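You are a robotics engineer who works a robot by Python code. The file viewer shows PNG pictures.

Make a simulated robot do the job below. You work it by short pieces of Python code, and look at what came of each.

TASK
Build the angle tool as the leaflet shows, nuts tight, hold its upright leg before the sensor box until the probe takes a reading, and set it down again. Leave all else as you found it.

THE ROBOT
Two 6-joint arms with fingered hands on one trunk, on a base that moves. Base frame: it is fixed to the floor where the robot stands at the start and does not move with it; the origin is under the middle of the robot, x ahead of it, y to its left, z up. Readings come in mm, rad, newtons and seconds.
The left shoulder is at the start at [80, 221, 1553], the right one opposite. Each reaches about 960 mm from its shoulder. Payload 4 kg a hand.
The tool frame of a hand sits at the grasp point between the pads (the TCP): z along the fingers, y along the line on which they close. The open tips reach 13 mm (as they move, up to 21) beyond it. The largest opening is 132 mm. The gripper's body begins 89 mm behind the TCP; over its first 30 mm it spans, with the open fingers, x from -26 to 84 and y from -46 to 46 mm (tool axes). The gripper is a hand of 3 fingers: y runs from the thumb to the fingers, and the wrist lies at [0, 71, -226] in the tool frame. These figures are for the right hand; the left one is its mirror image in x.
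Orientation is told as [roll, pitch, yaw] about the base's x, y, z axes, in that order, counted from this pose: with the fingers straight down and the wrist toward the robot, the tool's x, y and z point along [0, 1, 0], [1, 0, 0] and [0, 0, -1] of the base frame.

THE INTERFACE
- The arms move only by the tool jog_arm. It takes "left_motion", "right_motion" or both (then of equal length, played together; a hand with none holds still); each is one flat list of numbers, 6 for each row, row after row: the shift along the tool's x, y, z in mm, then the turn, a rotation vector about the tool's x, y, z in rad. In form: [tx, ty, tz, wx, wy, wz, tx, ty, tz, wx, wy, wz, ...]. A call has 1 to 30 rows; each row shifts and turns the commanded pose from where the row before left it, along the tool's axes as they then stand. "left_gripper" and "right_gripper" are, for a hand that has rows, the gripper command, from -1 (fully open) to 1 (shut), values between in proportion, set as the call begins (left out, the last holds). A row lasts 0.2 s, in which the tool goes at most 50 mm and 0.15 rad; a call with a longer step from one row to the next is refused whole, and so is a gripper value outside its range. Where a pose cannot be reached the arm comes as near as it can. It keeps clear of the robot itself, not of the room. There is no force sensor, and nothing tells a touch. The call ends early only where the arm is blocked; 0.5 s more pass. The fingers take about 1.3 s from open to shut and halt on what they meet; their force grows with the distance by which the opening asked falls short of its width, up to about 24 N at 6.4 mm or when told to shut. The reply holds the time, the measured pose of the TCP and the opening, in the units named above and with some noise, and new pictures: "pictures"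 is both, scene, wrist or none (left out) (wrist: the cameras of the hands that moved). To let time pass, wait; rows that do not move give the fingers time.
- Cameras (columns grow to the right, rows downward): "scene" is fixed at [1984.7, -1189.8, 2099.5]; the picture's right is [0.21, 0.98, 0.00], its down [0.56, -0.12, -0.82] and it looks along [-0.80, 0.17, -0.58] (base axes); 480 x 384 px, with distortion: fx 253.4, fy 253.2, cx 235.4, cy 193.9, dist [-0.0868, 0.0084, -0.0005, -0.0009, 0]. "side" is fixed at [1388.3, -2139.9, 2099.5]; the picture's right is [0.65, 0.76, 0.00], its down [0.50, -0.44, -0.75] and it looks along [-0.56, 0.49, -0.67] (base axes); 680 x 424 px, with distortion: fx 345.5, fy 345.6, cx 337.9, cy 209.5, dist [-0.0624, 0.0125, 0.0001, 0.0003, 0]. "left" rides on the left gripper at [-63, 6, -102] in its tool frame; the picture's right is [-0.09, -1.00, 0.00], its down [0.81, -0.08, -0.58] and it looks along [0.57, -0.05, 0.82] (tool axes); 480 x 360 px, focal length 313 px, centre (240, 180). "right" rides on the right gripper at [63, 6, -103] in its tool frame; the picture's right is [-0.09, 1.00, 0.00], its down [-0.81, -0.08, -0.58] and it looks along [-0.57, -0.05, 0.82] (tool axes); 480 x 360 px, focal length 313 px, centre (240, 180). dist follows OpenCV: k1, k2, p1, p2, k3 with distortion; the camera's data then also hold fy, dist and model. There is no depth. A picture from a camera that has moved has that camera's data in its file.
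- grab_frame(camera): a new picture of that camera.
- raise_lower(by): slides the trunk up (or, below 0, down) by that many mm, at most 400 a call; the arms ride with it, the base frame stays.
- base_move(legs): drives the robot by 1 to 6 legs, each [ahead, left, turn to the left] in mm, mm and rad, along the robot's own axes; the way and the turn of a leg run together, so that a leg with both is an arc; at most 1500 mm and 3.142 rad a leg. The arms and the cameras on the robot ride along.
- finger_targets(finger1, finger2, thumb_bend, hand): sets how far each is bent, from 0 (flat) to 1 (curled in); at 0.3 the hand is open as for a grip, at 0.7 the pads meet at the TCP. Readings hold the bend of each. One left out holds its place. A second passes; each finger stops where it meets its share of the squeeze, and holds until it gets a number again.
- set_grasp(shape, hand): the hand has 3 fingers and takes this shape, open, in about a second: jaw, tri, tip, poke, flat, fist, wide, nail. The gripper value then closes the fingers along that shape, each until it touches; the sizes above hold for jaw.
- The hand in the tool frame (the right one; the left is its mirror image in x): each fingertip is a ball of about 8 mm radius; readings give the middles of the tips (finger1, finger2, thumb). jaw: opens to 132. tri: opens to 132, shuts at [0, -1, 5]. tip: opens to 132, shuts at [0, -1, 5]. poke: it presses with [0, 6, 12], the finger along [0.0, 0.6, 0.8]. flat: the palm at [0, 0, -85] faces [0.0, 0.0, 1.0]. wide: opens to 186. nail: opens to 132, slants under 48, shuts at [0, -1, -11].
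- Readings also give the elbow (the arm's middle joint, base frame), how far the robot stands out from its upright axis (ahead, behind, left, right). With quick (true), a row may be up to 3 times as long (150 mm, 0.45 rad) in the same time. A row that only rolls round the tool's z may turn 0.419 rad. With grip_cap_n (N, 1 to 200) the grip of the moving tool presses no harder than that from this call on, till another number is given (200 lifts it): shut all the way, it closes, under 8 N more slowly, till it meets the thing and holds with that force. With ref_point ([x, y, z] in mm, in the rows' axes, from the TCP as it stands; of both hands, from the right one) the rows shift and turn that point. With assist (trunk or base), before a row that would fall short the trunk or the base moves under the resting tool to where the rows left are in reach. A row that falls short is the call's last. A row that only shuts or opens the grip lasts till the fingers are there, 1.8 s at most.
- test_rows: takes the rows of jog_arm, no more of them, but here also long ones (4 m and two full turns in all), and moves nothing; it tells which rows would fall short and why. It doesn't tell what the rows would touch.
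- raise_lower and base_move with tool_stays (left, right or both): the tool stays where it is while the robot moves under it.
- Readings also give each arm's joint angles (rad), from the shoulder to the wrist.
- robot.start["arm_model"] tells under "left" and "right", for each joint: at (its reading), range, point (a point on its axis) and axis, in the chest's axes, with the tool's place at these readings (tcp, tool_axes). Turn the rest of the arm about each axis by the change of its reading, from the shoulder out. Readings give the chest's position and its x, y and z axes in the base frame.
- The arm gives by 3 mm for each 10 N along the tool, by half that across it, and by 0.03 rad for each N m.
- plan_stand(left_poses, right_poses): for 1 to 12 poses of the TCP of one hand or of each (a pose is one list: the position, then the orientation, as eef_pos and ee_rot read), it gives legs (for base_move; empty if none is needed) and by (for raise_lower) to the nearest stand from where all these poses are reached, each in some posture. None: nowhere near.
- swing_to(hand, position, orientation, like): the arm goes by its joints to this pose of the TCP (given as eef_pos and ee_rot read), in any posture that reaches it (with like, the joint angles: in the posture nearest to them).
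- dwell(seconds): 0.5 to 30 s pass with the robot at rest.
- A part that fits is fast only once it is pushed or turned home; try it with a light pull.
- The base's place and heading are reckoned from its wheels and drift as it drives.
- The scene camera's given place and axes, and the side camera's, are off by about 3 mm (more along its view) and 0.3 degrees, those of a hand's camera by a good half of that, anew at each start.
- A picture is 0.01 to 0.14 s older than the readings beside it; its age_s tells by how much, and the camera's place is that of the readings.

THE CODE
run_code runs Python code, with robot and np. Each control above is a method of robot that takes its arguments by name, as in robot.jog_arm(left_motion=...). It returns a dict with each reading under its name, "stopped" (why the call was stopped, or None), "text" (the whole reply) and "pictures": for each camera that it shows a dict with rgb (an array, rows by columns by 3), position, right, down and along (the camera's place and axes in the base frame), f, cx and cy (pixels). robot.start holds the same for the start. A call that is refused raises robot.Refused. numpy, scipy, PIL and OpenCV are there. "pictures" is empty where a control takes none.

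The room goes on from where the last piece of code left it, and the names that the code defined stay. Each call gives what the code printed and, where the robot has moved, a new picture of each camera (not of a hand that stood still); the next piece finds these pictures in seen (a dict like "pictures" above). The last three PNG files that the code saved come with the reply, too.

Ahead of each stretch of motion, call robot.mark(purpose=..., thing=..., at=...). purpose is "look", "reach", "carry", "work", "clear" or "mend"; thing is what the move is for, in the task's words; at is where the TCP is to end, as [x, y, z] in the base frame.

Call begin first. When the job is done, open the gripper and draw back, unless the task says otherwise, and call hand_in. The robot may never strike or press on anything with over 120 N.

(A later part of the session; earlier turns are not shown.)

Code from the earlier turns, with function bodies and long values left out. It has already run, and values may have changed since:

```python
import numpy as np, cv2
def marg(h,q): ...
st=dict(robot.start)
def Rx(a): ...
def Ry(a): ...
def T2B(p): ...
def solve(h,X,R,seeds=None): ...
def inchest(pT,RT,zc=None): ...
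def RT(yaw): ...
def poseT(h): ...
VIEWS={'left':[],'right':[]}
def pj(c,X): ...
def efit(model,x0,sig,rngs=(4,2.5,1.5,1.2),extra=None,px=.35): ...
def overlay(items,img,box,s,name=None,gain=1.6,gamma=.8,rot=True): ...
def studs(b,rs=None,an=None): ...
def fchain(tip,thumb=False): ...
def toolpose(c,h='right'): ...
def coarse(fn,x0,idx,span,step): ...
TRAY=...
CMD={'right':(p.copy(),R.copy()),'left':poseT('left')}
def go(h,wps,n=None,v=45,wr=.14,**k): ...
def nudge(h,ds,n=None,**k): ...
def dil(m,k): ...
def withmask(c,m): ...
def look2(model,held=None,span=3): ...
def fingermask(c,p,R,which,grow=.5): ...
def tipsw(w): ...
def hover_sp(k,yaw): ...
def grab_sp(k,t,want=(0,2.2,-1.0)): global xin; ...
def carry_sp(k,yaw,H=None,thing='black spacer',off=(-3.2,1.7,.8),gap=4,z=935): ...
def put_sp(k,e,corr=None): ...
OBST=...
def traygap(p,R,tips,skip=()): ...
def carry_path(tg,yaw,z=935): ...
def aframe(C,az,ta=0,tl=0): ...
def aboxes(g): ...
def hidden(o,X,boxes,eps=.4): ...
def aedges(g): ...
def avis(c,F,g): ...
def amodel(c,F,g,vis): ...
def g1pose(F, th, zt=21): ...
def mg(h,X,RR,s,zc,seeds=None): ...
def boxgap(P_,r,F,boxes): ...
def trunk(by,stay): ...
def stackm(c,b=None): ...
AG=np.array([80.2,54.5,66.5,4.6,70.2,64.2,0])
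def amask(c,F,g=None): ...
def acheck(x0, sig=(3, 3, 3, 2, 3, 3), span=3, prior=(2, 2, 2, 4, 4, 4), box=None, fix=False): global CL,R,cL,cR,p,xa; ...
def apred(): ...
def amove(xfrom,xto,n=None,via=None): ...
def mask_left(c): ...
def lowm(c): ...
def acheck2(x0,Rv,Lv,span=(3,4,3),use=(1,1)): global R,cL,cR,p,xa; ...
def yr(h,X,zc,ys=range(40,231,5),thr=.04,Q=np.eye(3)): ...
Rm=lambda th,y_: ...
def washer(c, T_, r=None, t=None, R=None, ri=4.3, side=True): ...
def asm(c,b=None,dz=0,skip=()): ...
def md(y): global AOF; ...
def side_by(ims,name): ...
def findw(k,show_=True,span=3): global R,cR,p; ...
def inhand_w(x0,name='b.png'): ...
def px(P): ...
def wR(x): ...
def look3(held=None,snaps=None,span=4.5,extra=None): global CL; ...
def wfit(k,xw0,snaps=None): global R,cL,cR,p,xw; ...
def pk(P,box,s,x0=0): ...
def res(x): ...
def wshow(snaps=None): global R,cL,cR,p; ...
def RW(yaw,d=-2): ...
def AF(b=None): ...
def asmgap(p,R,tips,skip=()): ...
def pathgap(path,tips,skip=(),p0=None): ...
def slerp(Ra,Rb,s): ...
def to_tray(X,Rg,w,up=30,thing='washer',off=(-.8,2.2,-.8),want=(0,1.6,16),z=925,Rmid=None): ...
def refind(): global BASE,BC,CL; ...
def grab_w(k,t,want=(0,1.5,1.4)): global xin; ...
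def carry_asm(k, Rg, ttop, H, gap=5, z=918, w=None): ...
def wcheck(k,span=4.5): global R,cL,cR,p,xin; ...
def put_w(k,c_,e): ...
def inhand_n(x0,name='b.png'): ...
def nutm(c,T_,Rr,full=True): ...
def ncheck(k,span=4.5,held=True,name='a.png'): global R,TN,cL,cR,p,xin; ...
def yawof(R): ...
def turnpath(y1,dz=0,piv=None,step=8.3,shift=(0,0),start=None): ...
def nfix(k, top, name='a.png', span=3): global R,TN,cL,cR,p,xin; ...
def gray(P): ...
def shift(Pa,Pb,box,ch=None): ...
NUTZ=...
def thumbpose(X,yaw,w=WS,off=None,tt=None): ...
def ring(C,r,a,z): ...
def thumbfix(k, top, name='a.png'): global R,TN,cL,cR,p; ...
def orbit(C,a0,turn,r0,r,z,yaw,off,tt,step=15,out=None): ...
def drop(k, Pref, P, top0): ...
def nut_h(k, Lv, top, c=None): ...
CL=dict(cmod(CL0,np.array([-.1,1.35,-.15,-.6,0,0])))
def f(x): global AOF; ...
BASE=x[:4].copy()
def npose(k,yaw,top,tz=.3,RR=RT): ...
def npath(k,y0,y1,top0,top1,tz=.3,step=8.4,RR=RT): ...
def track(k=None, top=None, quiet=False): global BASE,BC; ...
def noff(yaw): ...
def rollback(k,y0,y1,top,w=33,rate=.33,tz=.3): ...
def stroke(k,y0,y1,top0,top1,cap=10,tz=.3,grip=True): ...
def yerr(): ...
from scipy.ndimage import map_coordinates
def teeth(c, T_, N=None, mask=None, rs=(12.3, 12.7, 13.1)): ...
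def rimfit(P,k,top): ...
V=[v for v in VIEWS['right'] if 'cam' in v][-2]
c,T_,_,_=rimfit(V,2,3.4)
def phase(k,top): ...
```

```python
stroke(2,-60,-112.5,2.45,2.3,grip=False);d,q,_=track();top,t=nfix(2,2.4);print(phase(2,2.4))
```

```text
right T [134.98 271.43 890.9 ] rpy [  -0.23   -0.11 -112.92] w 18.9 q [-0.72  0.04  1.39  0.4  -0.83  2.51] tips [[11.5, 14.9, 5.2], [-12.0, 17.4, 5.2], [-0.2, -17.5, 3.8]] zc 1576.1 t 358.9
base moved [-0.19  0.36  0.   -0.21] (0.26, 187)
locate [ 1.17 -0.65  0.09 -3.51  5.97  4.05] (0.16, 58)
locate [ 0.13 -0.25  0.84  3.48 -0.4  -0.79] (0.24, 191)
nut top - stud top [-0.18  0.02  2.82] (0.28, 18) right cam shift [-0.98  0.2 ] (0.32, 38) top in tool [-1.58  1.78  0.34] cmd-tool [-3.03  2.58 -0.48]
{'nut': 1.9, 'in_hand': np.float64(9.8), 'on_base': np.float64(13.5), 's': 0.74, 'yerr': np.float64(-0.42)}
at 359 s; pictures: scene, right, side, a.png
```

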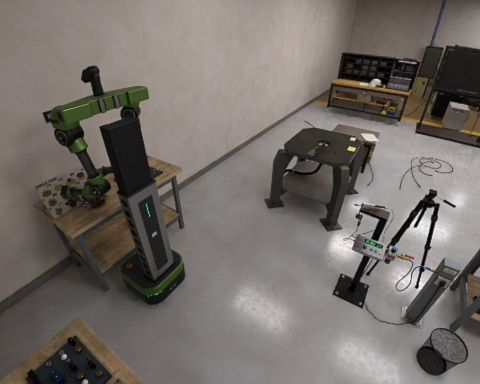

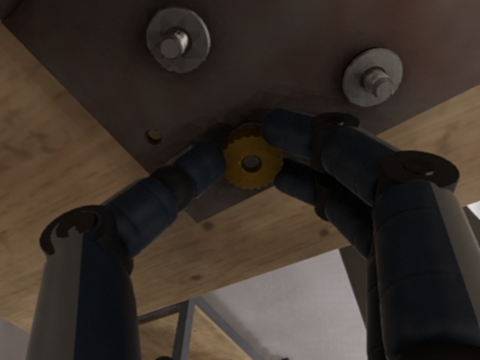

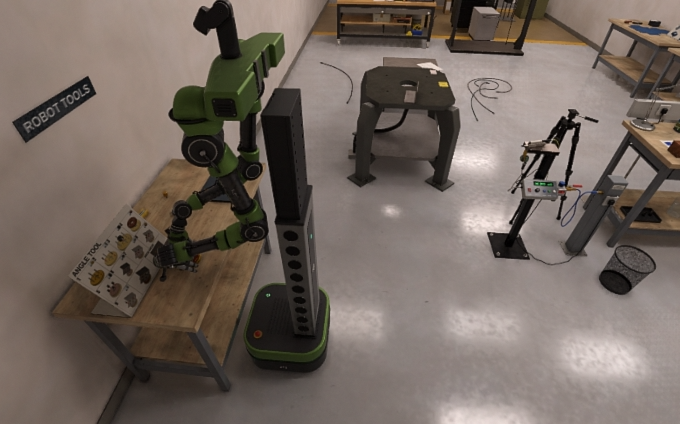

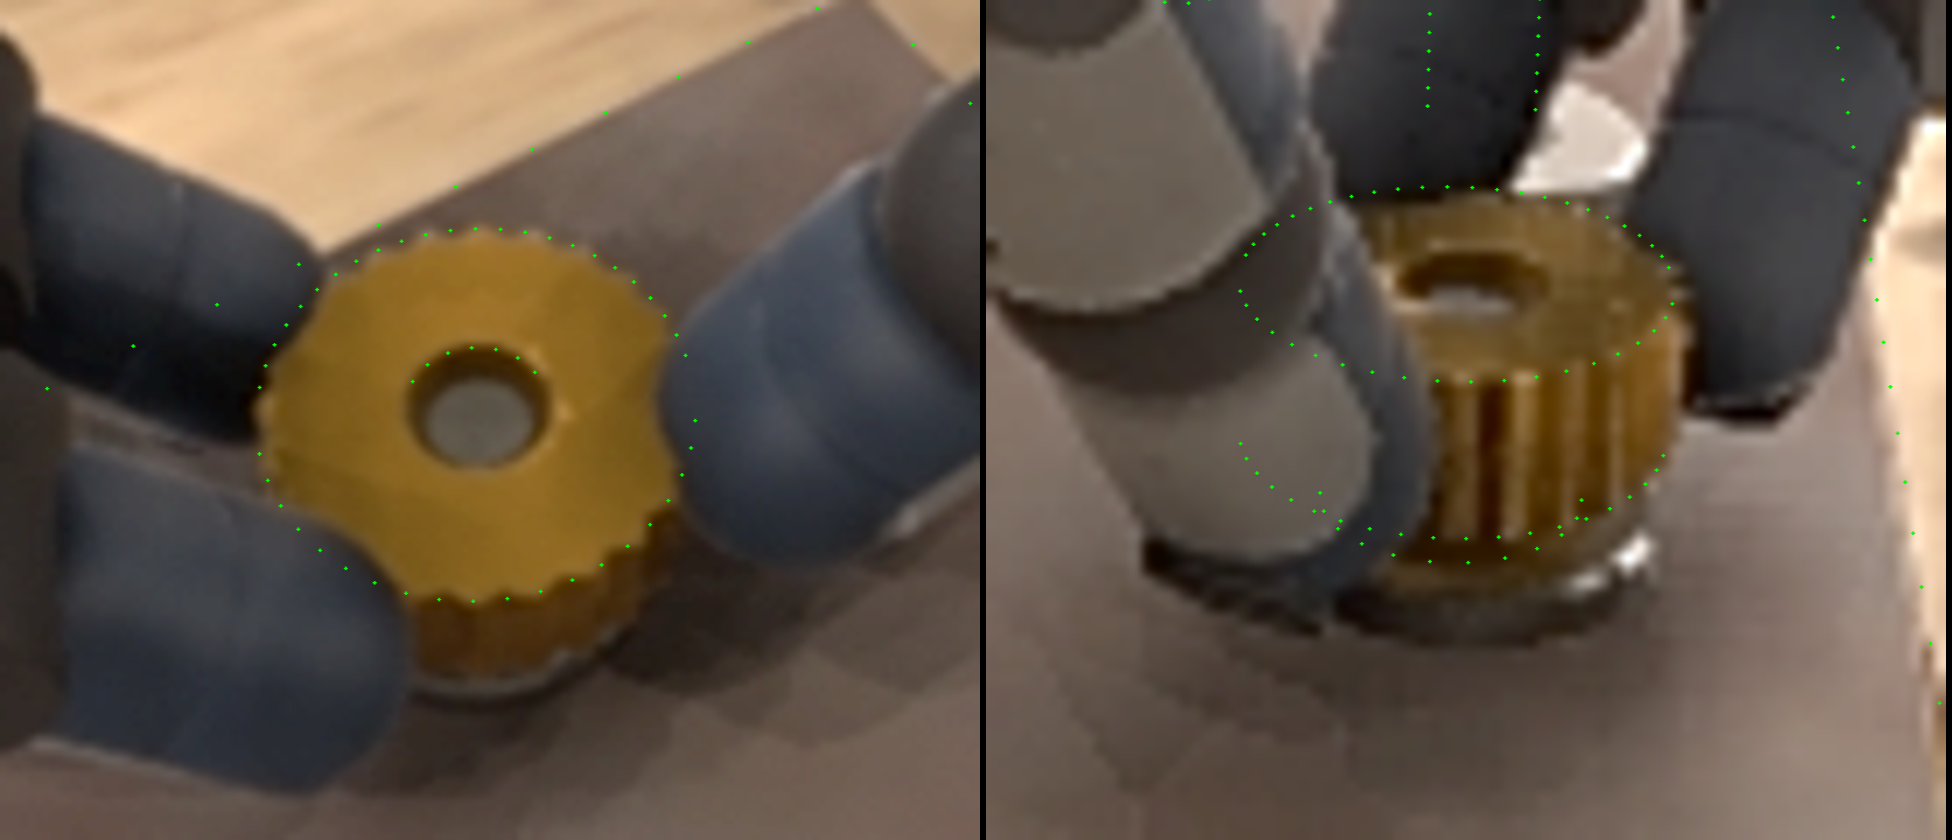

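```python
NUTZ[2]=891
NADJ=np.array([-1.4,.2,0.]);rollback(2,-112.5,185,2.8);NADJ=np.array([-.8,.3,0.])
track();top,t=nfix(2,2.8);print(phase(2,2.8))
stroke(2,185,162.5,2.8,2.8,cap=200);d,q,_=track();top,t=nfix(2,2.7);print(phase(2,2.7))
```

```text
right T [134.93 269.8  892.6 ] rpy [   0.46    0.11 -175.88] w 32.6 q [-0.91  0.08  1.35 -0.61 -1.   -2.09] tips [[12.6, 25.2, 5.3], [-11.9, 23.6, 4.6], [0.5, -26.1, 4.8]] zc 1576.1 t 363.9
base moved [ 0.06 -0.16  0.    0.1 ] (0.25, 211)
locate [-0.83 -1.85 -1.04 -0.6  -9.24  9.32] (0.19, 62)
locate [-0.03 -0.36  0.31  1.88  0.69 -1.19] (0.24, 206)
nut top - stud top [-0.62 -0.68  2.21] (0.24, 64) right cam shift [0.38 1.3 ] (0.32, 51) top in tool [-1.04  1.37  1.36] cmd-tool [-3.26  2.98 -0.12]
{'nut': 2.0, 'in_hand': np.float64(13.6), 'on_base': np.float64(13.5), 's': 0.67, 'yerr': np.float64(-0.88)}
right T [135.15 269.45 891.7 ] rpy [  0.29   0.34 162.06] w 16.0 q [-0.94  0.14  1.26 -0.71 -1.24 -1.71] tips [[11.6, 15.2, 4.1], [-12.6, 17.5, 5.2], [-0.3, -15.8, 4.7]] zc 1575.9 t 365.7
base moved [-0.19 -0.1   0.   -0.18] (0.25, 236)
locate [-2.12 -2.91 -0.75 -6.22 -6.65  8.51] (0.16, 69)
locate [ 0.08 -0.23  0.67  2.76 -0.13 -1.23] (0.22, 224)
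nut top - stud top [-0.78 -0.15  2.62] (0.25, 28) right cam shift [-0.07  0.43] (0.34, 37) top in tool [-0.88  2.43  0.28] cmd-tool [-2.9   3.17  0.77]
{'nut': 1.8, 'in_hand': np.float64(5.4), 'on_base': np.float64(13.4), 's': 0.75, 'yerr': np.float64(-0.44)}
at 366 s; pictures: scene, right, side, a.png
```

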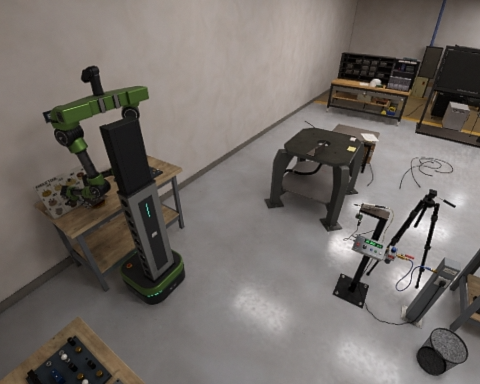

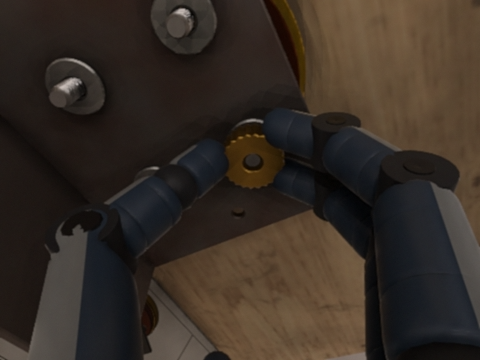

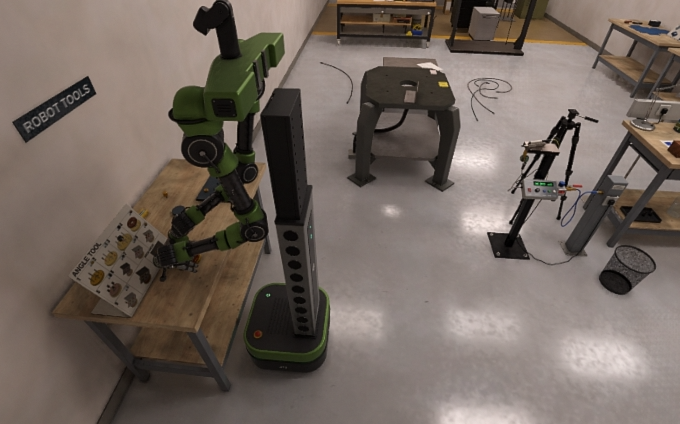

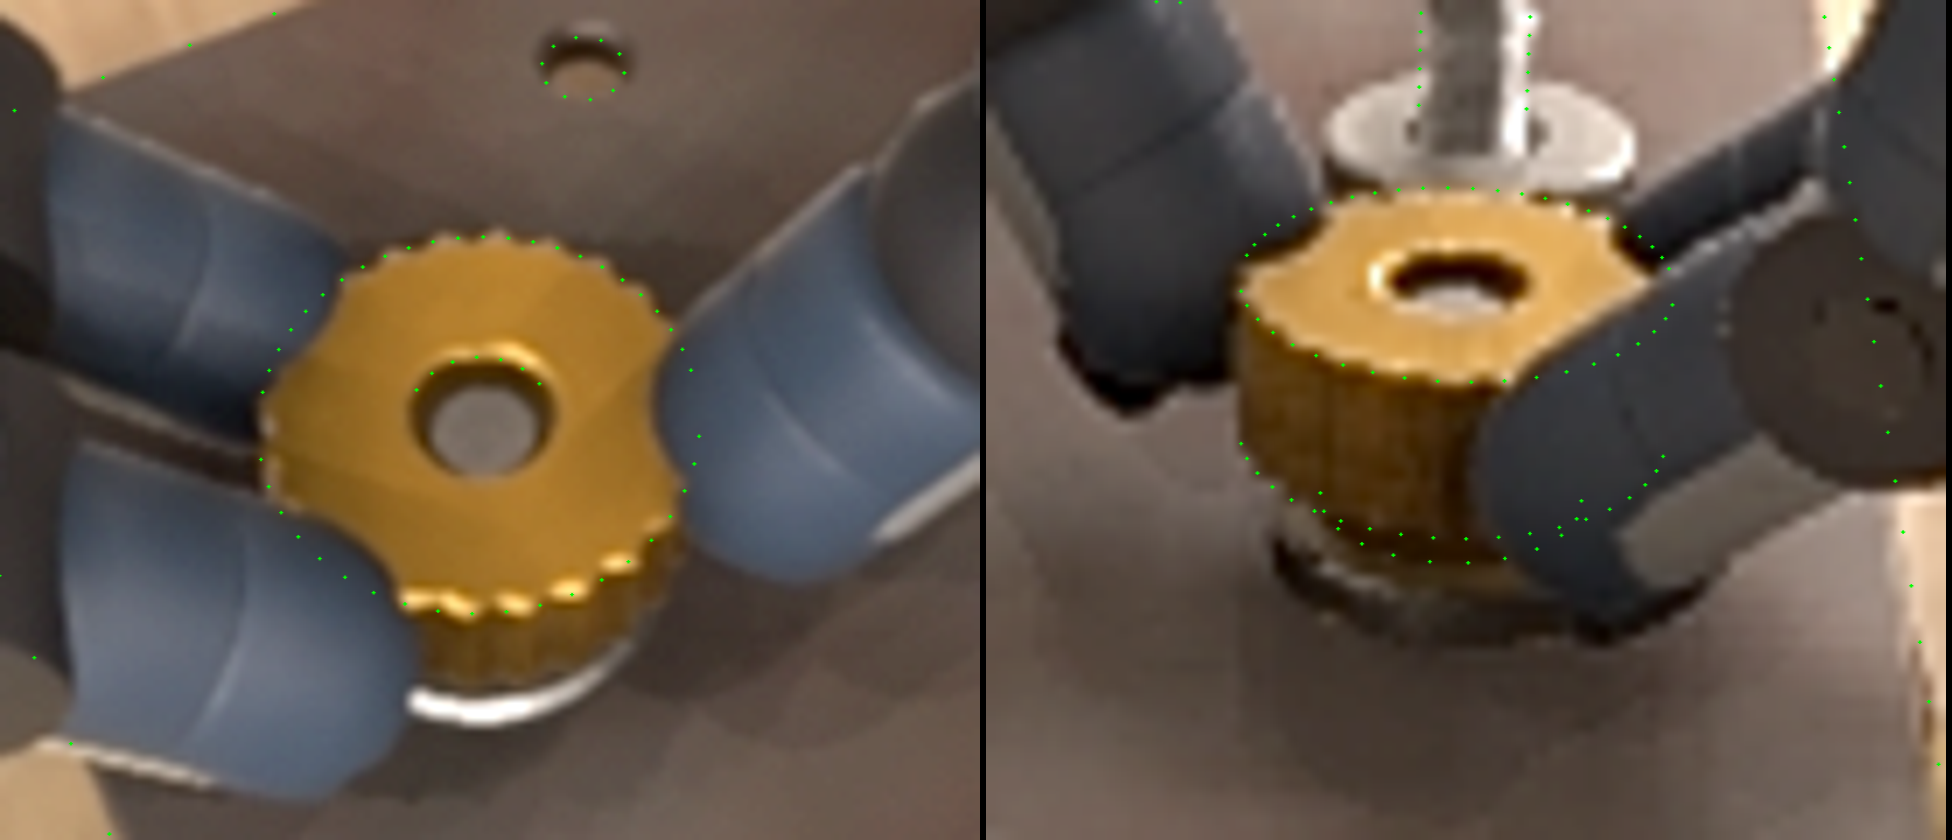

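```python
stroke(2,162.5,152.5,2.8,2.8,grip=False);d,q,_=track();top,t=nfix(2,2.6);print(phase(2,2.6))
print([k for k in st.keys()])
```

```text
right T [134.8 269.1 891.6] rpy [  0.06   0.17 152.2 ] w 15.9 q [-0.94  0.18  1.22 -0.71 -1.35 -1.57] tips [[11.6, 15.2, 4.1], [-12.6, 17.5, 5.2], [-0.3, -15.8, 4.7]] zc 1575.9 t 366.6
base moved [-0.1  -0.14  0.   -0.14] (0.26, 223)
locate [-1.07 -4.13 -1.04 -9.71  3.29  1.55] (0.23, 75)
locate [ 0.29 -0.37  0.64  3.   -0.77 -1.71] (0.25, 228)
nut top - stud top [-0.72 -0.19  2.68] (0.31, 26) right cam shift [-0.   -0.37] (0.38, 36) top in tool [-0.73  2.39 -0.12] cmd-tool [-3.1   3.93  1.25]
{'nut': 8.4, 'in_hand': np.float64(6.2), 'on_base': np.float64(5.2), 's': 0.71, 'yerr': np.float64(-0.3)}
['stopped', 'text', 'time', 'left_eef_pos', 'left_ee_rot', 'left_grip_width', 'left_shape', 'left_bend', 'left_fingertips', 'left_joint angles', 'left_elbow', 'right_eef_pos', 'right_ee_rot', 'right_grip_width', 'right_shape', 'right_bend', 'right_fingertips', 'right_joint angles', 'right_elbow', 'trunk travel left (down, up)', 'robot x, y, heading', 'stands out', 'chest position', 'chest axes', 'pictures', 'arm_model', "left joints allow a turn about the tool's z of", "right joints allow a turn about the tool's z of", 'cut short', 'stopped in leg 1']
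at 367 s; pictures: scene, right, side, a.png
```

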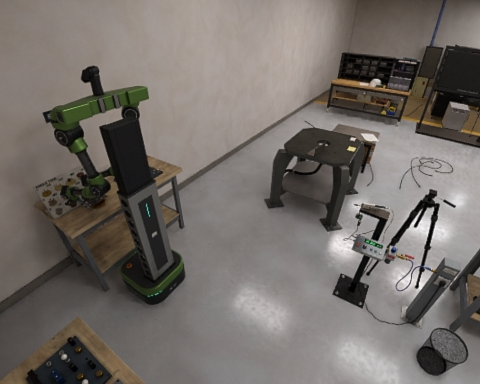

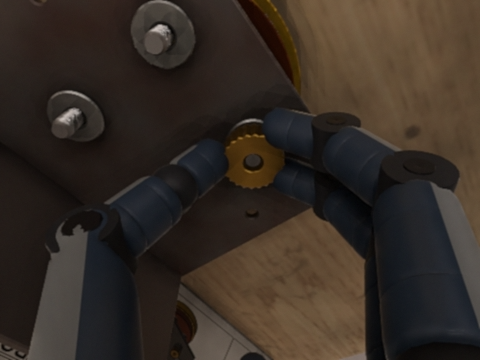

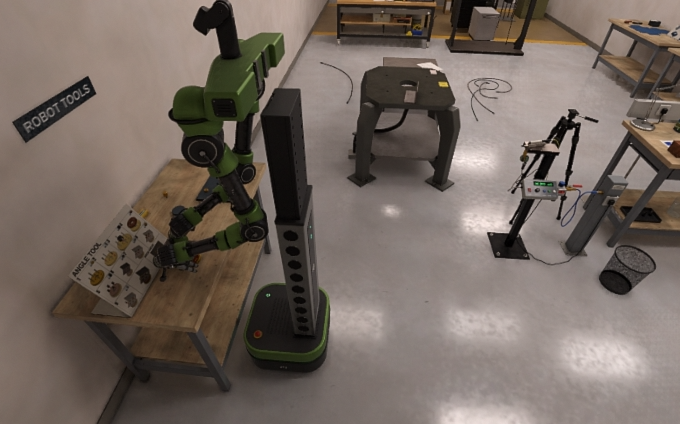

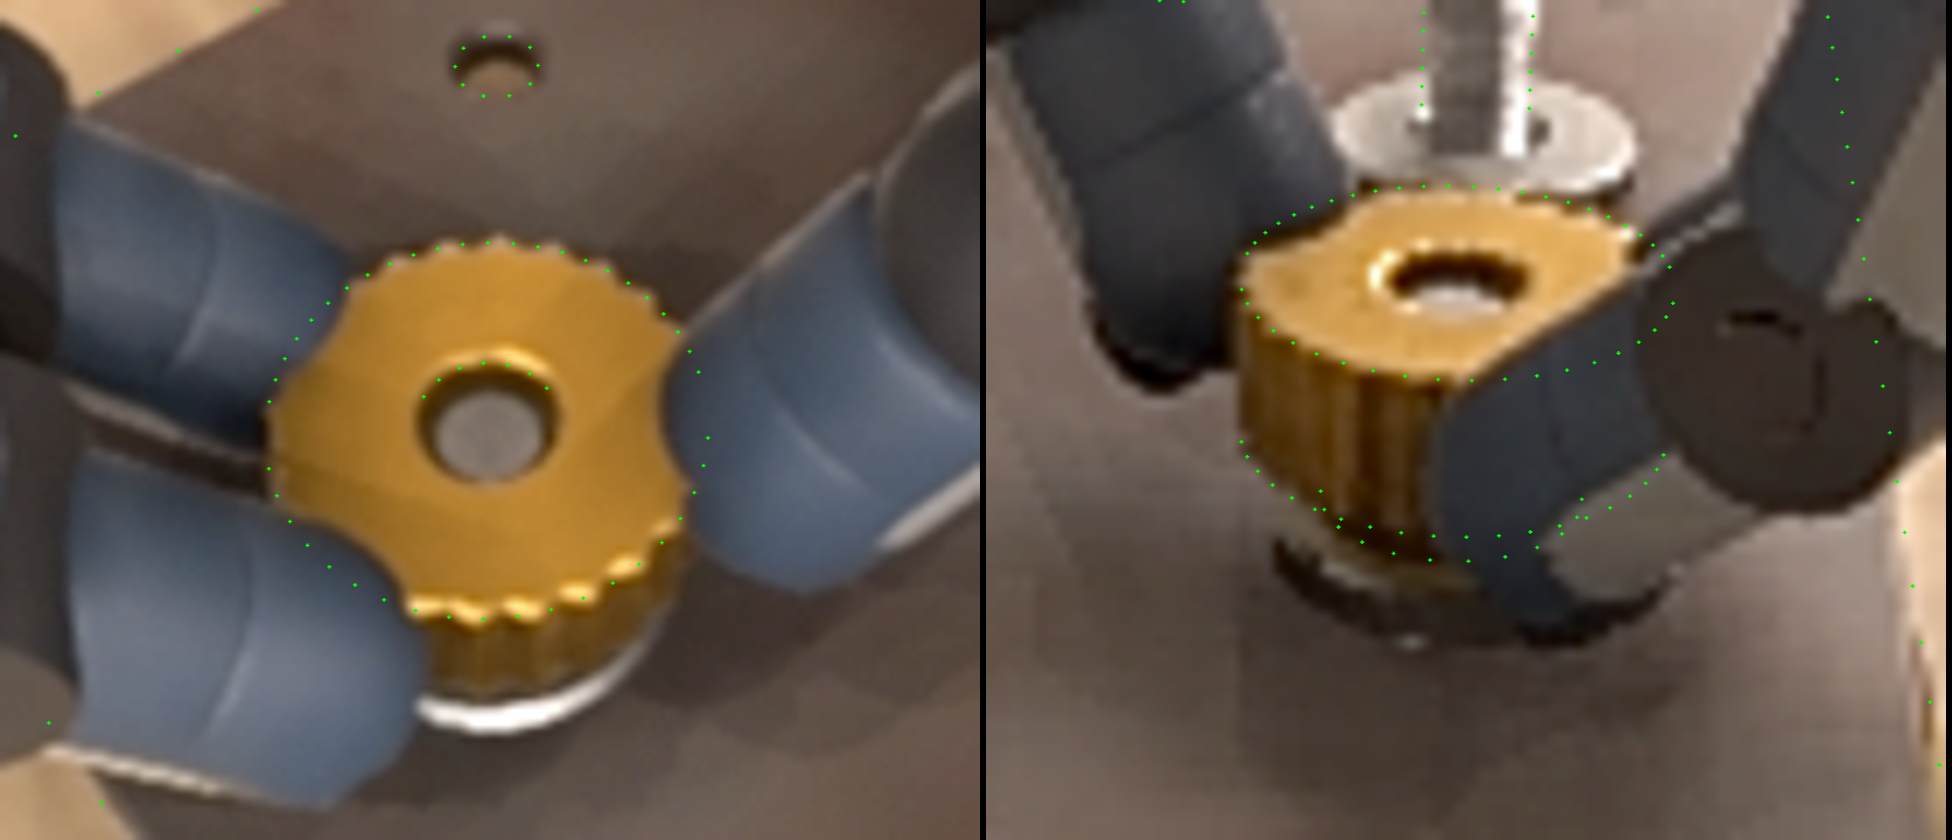

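```python
for y1 in (132.5,112.5):
    stroke(2,yawof(CMD['right'][1]),y1,2.7,2.6,grip=False);d,q,_=track();top,t=nfix(2,2.5);ph=phase(2,2.5);print(ph)
    if abs(d[3])>1.5 or abs((ph['in_hand']-6.5+7.5)%15-7.5)>2.5: break
```

```text
right T [133.2  267.16 891.2 ] rpy [  0.23   0.11 132.03] w 16.0 q [-0.94  0.25  1.12 -0.68 -1.55 -1.28] tips [[12.1, 13.2, 4.0], [-13.0, 18.6, 4.2], [-0.3, -14.3, 3.6]] zc 1576.3 t 367.8
base moved [ 0.37  0.71  0.   -0.24] (0.29, 224)
locate [ 0.22 -3.98 -1.66 -9.95 10.19  3.87] (0.3, 99)
locate [ 0.15 -0.12  0.94  3.2  -0.74 -1.48] (0.26, 218)
nut top - stud top [0.26 0.04 0.81] (0.2, 7) right cam shift [ 0.49 -0.34] (0.28, 38) top in tool [-3.55  2.39  1.07] cmd-tool [-2.88  4.72  1.95]
{'nut': 14.9, 'in_hand': np.float64(2.8), 'on_base': np.float64(11.9), 's': 0.73, 'yerr': np.float64(-0.47)}
at 368 s; pictures: scene, right, side, a.png
```

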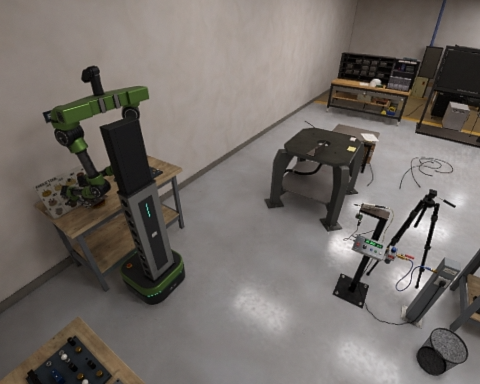

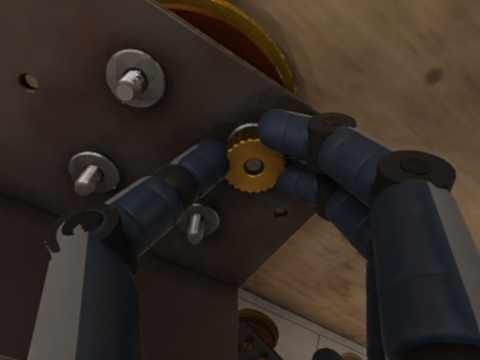

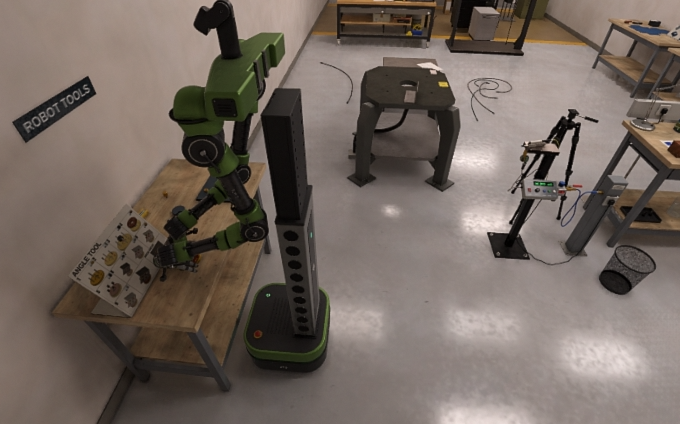

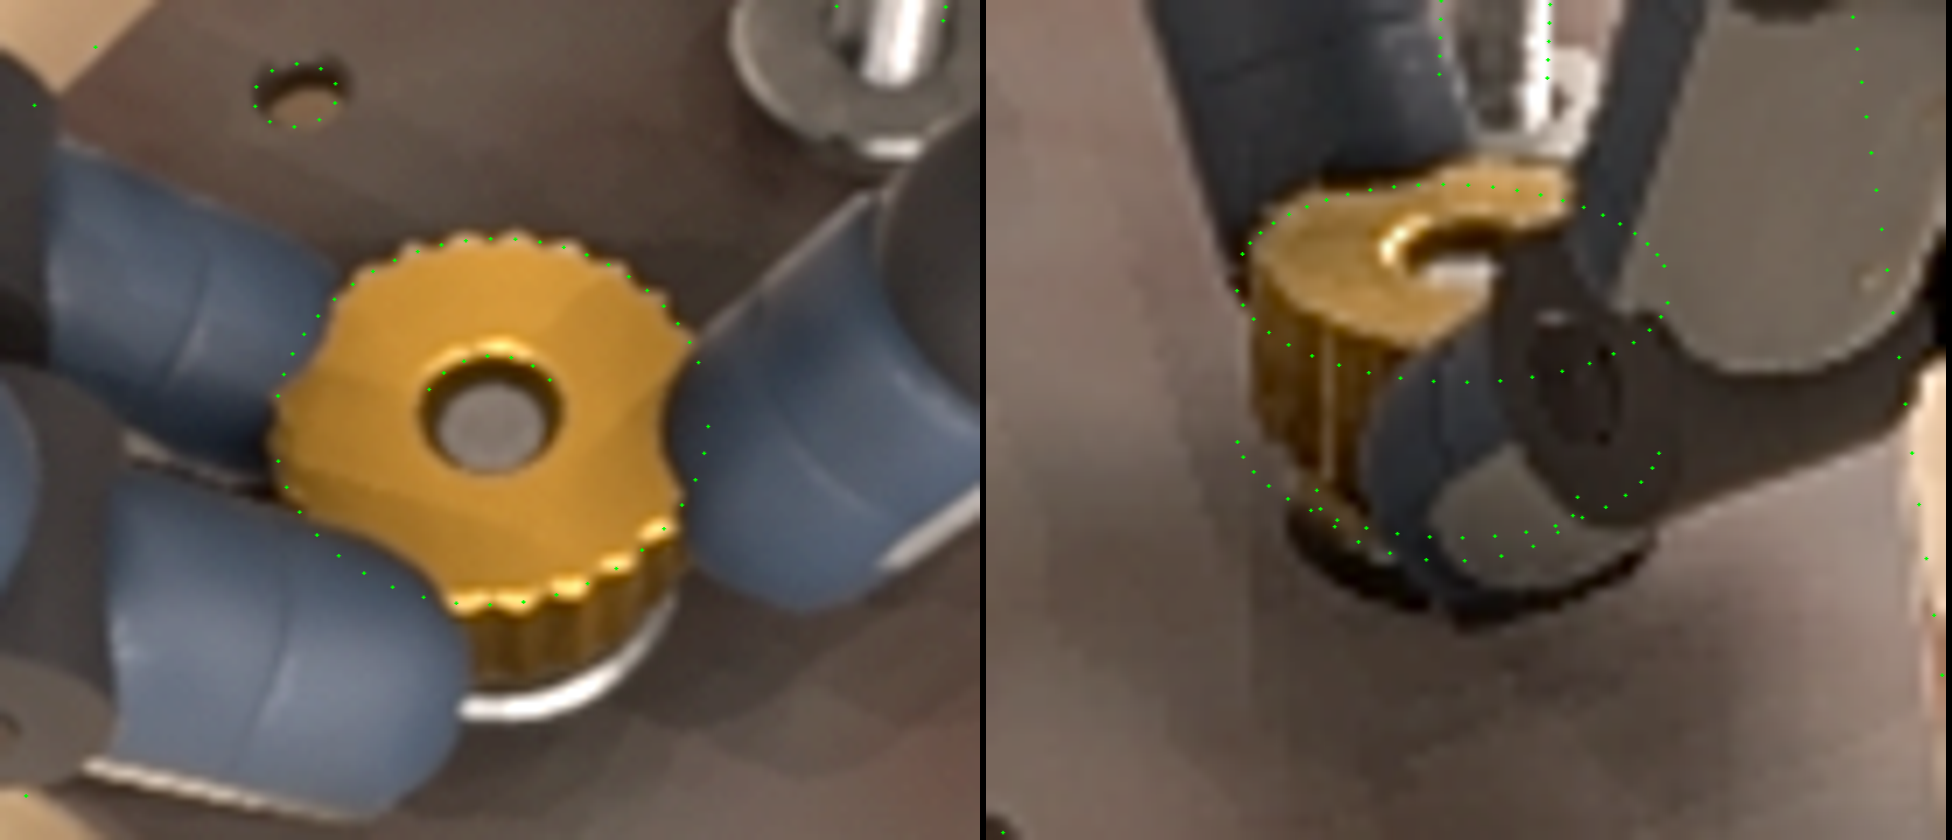

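```python
stroke(2,132.5,122.5,2.6,2.6,grip=False);d,q,_=track();top,t=nfix(2,2.5);ph=phase(2,2.5);print(ph)
```

```text
right T [131.21 268.13 891.5 ] rpy [  0.23   0.06 121.89] w 16.0 q [-0.93  0.29  1.07 -0.64 -1.64 -1.15] tips [[12.1, 10.8, 4.3], [-12.2, 20.2, 4.4], [0.8, -14.1, 3.1]] zc 1576.3 t 368.7
base moved [ 0.47  0.92  0.   -1.4 ] (0.26, 204)
locate [ 0.72 -2.81 -1.5  -4.93  5.45  5.52] (0.32, 92)
locate [ 0.11 -0.1   1.03  3.41 -0.57 -1.3 ] (0.25, 202)
nut top - stud top [-0.56 -0.09  3.23] (0.23, 14) right cam shift [ 0.18 -0.29] (0.35, 36) top in tool [-4.05  3.02 -1.01] cmd-tool [-1.93  4.41  1.69]
{'nut': 13.6, 'in_hand': np.float64(11.8), 'on_base': np.float64(12.0), 's': 0.72, 'yerr': np.float64(-0.61)}
at 369 s; pictures: scene, right, side, a.png
```

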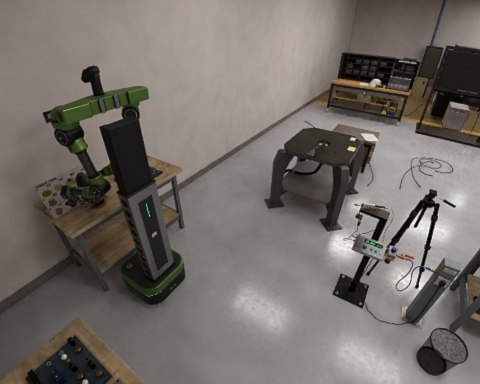

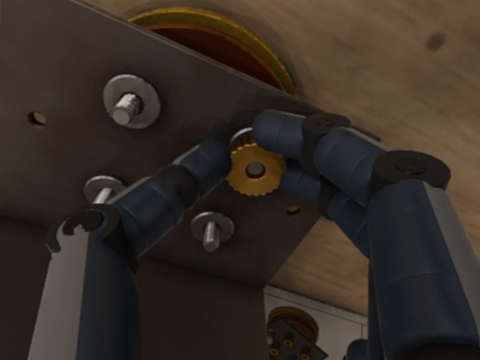

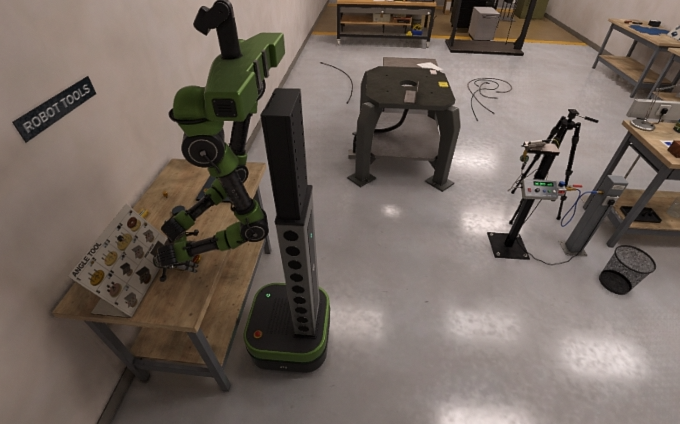

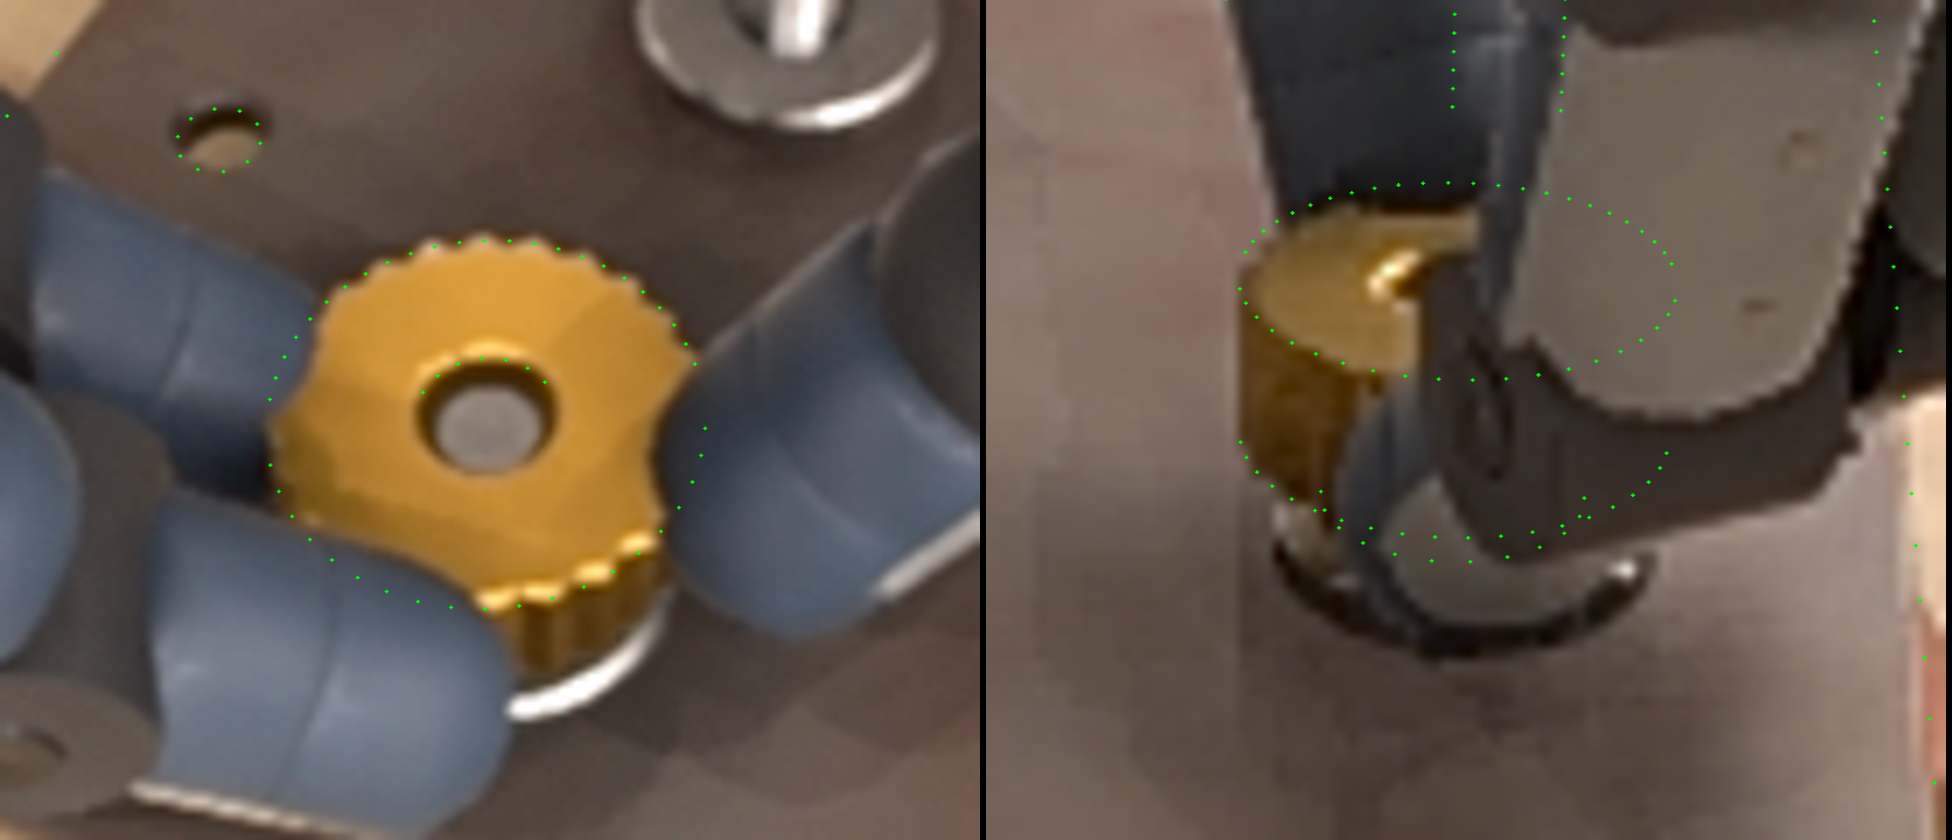

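```python
def handpts2(p,R,tips):
    P_=[];r=[]
    for k,t in enumerate(tips):
        ch=fchain(t,k==2);rr=[8.5,10,12.5,12]
        for i in range(3):
            for s in np.linspace(0,1,9): P_.append(ch[i]+(ch[i+1]-ch[i])*s);r.append(rr[i]+(rr[i+1]-rr[i])*s)
    return np.array(p)+np.array(P_)@R.T,np.array(r)
def leggap(p,R,tips):
    P_,r=handpts2(p,R,tips);return boxgap(P_,r,AF(),aboxes(AG)[1:]).min()
print(BASE,AG,aboxes(AG),AF()[0])
LEG=BASE[3]+180
def RL(yaw,ty,tx=0): return RT(yaw)@Ry(np.radians(ty))@Rx(np.radians(tx))
BP=np.array([-.4,1.7,4.7])
for k in (0,1):
  for mid in (LEG,LEG-180):
    for ty in (0,10,14,17,20):
        sg=-1 if mid==LEG else 1
        S=studs(BASE)[k]+[0,0,54+2.6-5];ok=[];mm=[]
        for d in range(-70,71,2):
            Rg=RL(mid+d,sg*ty);pg=S-Rg@BP;g=leggap(pg,Rg,tipsw(29))
            if g>2.5:
                ok.append(d)
        for d in np.linspace(ok[0],ok[-1],5):
            Rg=RL(mid+d,sg*ty);pg=S-Rg@BP
            Xc,Rc=inchest(pg,Rg,1576);q=solve('right',Xc,Rc,seeds=[(-.5,-2.2),(-.6,-1.),(.5,1.5)]);mm.append(None if q is None else round(float(marg('right',q)),2))
        Rg=RL(mid,sg*ty)
        print(k,round(mid),ty,ok[0],ok[-1],ok[-1]-ok[0],mm,(Rg@[0,0,-1]).round(2))
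```

```text
[161.53 244.23 834.06 -88.41] [80.2 54.5 66.5  4.6 70.2 64.2  0. ] [([np.float64(-54.5), np.float64(-80.2), np.float64(-4.6)], [np.float64(71.1), np.float64(80.2), 0]), ([np.float64(66.5), np.float64(-80.2), 0], [np.float64(71.1), np.float64(80.2), np.float64(70.2)])] [161.08 244.06 871.26]
0 92 0 -16 28 44 [0.17, 0.22, 0.28, 0.36, 0.45] [0. 0. 1.]
0 92 10 -28 38 66 [0.13, 0.2, 0.32, 0.47, 0.65] [-0.17 -0.    0.98]
0 92 14 -32 40 72 [0.12, 0.2, 0.33, 0.51, 0.72] [-0.24 -0.01  0.97]
0 92 17 -36 42 78 [0.12, 0.19, 0.34, 0.54, 0.79] [-0.29 -0.01  0.96]
0 92 20 -40 44 84 [0.12, 0.18, 0.34, 0.58, 0.86] [-0.34 -0.01  0.94]
0 -88 0 -26 16 42 [0.69, 0.91, 0.91, 0.8, 0.69] [0. 0. 1.]
0 -88 10 -36 28 64 [0.3, 0.78, 1.05, 0.86, 0.67] [-0.17 -0.    0.98]
0 -88 14 -38 34 72 [0.16, 0.75, 1.1, 0.87, 0.64] [-0.24 -0.01  0.97]
0 -88 17 -40 36 76 [0.03, 0.68, 1.14, 0.9, 0.65] [-0.29 -0.01  0.96]
0 -88 20 -42 40 82 [-0.11, 0.62, 1.12, 0.92, 0.63] [-0.34 -0.01  0.94]
1 92 0 -16 28 44 [0.31, 0.31, 0.34, 0.4, 0.47] [0. 0. 1.]
1 92 10 -28 36 64 [0.26, 0.26, 0.33, 0.45, 0.6] [-0.17 -0.    0.98]
1 92 14 -32 40 72 [0.28, 0.25, 0.34, 0.49, 0.69] [-0.24 -0.01  0.97]
1 92 17 -34 42 76 [None, 0.25, 0.35, 0.52, 0.74] [-0.29 -0.01  0.96]
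1 92 20 -38 44 82 [None, 0.25, 0.35, 0.55, 0.81] [-0.34 -0.01  0.94]
1 -88 0 -26 16 42 [0.57, 0.81, 1.0, 0.89, 0.78] [0. 0. 1.]
1 -88 10 -34 28 62 [0.2, 0.68, 1.07, 0.94, 0.76] [-0.17 -0.    0.98]
1 -88 14 -38 32 70 [-0.01, 0.57, 1.07, 0.98, 0.76] [-0.24 -0.01  0.97]
1 -88 17 -40 36 76 [-0.14, 0.51, 1.1, 1.0, 0.75] [-0.29 -0.01  0.96]
1 -88 20 -42 38 80 [-0.02, 0.42, 1.1, 1.03, 0.76] [-0.34 -0.01  0.94]
at 369 s; pictures: none, as the robot has not moved
```

```python
for i,l_ in enumerate((-224.5,-280.5,-336.4,-392.2)): OBST['ped%d'%i]=([206.5-.3*i,l_],8,851)
for nm in ('nut2','nut3','nut4'):
    X=TRAY[nm][0];o=[]
    for y in range(50,146,5):
        Rg=RW(y);pg=X-Rg@[0,1.5,1.3];g=min((traygap(pg,Rg,tipsw(w),skip=(nm,)) for w in (28,18)),key=lambda a:a[1])
        Xc,Rc=inchest(pg+[-1.5,2.6,-2],Rg,1576);q=solve('right',Xc,Rc,seeds=[(-.5,-2.2),(-.6,-1.)])
        o.append((y,g[0],g[1],None if q is None else round(float(marg('right',q)),2)))
    print(nm,o)
```

```text
nut2 [(50, 'peg2', -0.6, 0.56), (55, 'peg2', -1.3, 0.6), (60, 'peg2', -1.5, 0.65), (65, 'peg2', -1.5, 0.7), (70, 'peg2', -1.5, 0.75), (75, 'peg2', -1.1, 0.8), (80, 'peg3', -1.1, 0.86), (85, 'peg3', -1.3, 0.91), (90, 'peg3', -1.2, 0.96), (95, 'peg3', -0.6, 1.02), (100, 'peg3', 0.4, 1.0), (105, 'peg2', 0.6, 0.9), (110, 'peg2', -0.5, 0.8), (115, 'peg2', -1.3, 0.68), (120, 'peg2', -1.5, 0.55), (125, 'peg2', -1.5, 0.42), (130, 'peg2', -1.5, 0.27), (135, 'peg2', -1.1, 0.12), (140, 'peg2', -0.4, -0.04), (145, 'peg2', 0.3, -0.08)]
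nut3 [(50, 'ball2', 5.5, 0.68), (55, 'ball2', 8.7, 0.73), (60, 'peg4', 8.8, 0.78), (65, 'peg4', 7.7, 0.82), (70, 'peg4', 6.5, 0.87), (75, 'peg4', 5.3, 0.93), (80, 'peg4', 4.2, 0.98), (85, 'peg4', 3.1, 1.03), (90, 'peg4', 2.0, 1.05), (95, 'peg4', 1.0, 0.95), (100, 'peg4', 0.2, 0.85), (105, 'peg4', -0.5, 0.74), (110, 'peg4', -1.0, 0.61), (115, 'peg4', -1.3, 0.48), (120, 'peg4', -1.4, 0.34), (125, 'peg4', -1.4, 0.18), (130, 'peg4', -1.3, 0.03), (135, 'peg4', -1.1, -0.14), (140, 'peg4', -0.6, 0.02), (145, 'peg4', 0.1, 0.18)]
nut4 [(50, 'ped1', 7.2, 0.58), (55, 'ped1', 9.2, 0.61), (60, 'ped1', 11.4, 0.64), (65, 'ped1', 13.7, 0.68), (70, 'ped1', 16.1, 0.72), (75, 'ped1', 18.4, 0.76), (80, 'ped0', 18.3, 0.81), (85, 'ped0', 16.3, 0.85), (90, 'ped0', 14.3, 0.89), (95, 'ped0', 12.3, 0.92), (100, 'ped0', 10.7, 0.94), (105, 'ped0', 9.2, 0.96), (110, 'ped0', 8.1, 0.98), (115, 'ped0', 7.5, 0.95), (120, 'ped0', 7.3, 0.84), (125, 'ped0', 7.6, 0.73), (130, 'ped0', 8.5, 0.6), (135, 'ped0', 9.7, 0.47), (140, 'ped0', 11.4, 0.32), (145, 'ped0', 9.8, 0.17)]
at 369 s; pictures: none, as the robot has not moved
```

```python
robot.mark(purpose='clear',thing='nut',at=list(T2B(CMD['right'][0]+[0,0,30])))
nudge('right',[[0,0,0]],n=[1],w=34,cap=200,quiet=True)
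X=TRAY['nut4'][0]
to_tray(X,RW(116),30,thing='nut',want=(0,1.6,17),off=(-1.2,2.6,-1.5)); t=findw('nut4')
track();print(nut_h(2,VIEWS['left'][-1],2.5))
side_by([overlay(asm(dict(CL,img=VIEWS['left'][-1]))+nutm(dict(CL,img=VIEWS['left'][-1]),studs(BASE)[2]+[-.5,0,56.5],np.eye(3)),VIEWS['left'][-1],(200,120,400,240),8,gain=1.4,gamma=.8)],'b.png')
```

```text
up (5.1, 's2', array([131., 271., 899.]))
way (17.7, 's2', array([133., 260., 922.]))
right T [ 244.66 -259.94  867.7 ] rpy [  0.11  -2.01 115.36] w 28.3 q [ 0.37  0.18  1.15 -0.57 -0.91 -2.12] tips [[11.6, 22.6, 5.1], [-12.2, 23.0, 5.6], [0.7, -23.2, 4.2]] zc 1575.7 t 374.9
locate [-2.04 -1.63  1.28 -0.12  0.32  0.25] (0.27, 28)
nut4 [ 247.66 -258.8 ] (0.26, 32) top in tool [-4.92  0.41 17.36] cmd-tool [ 3.56  3.63 -1.9 ]
base moved [-0.09  1.26  0.   -0.02] (0.27, 257)
(array([-1.04,  2.44]), (0.28, 80))
at 375 s; pictures: scene, right, side, a.png, b.png
```

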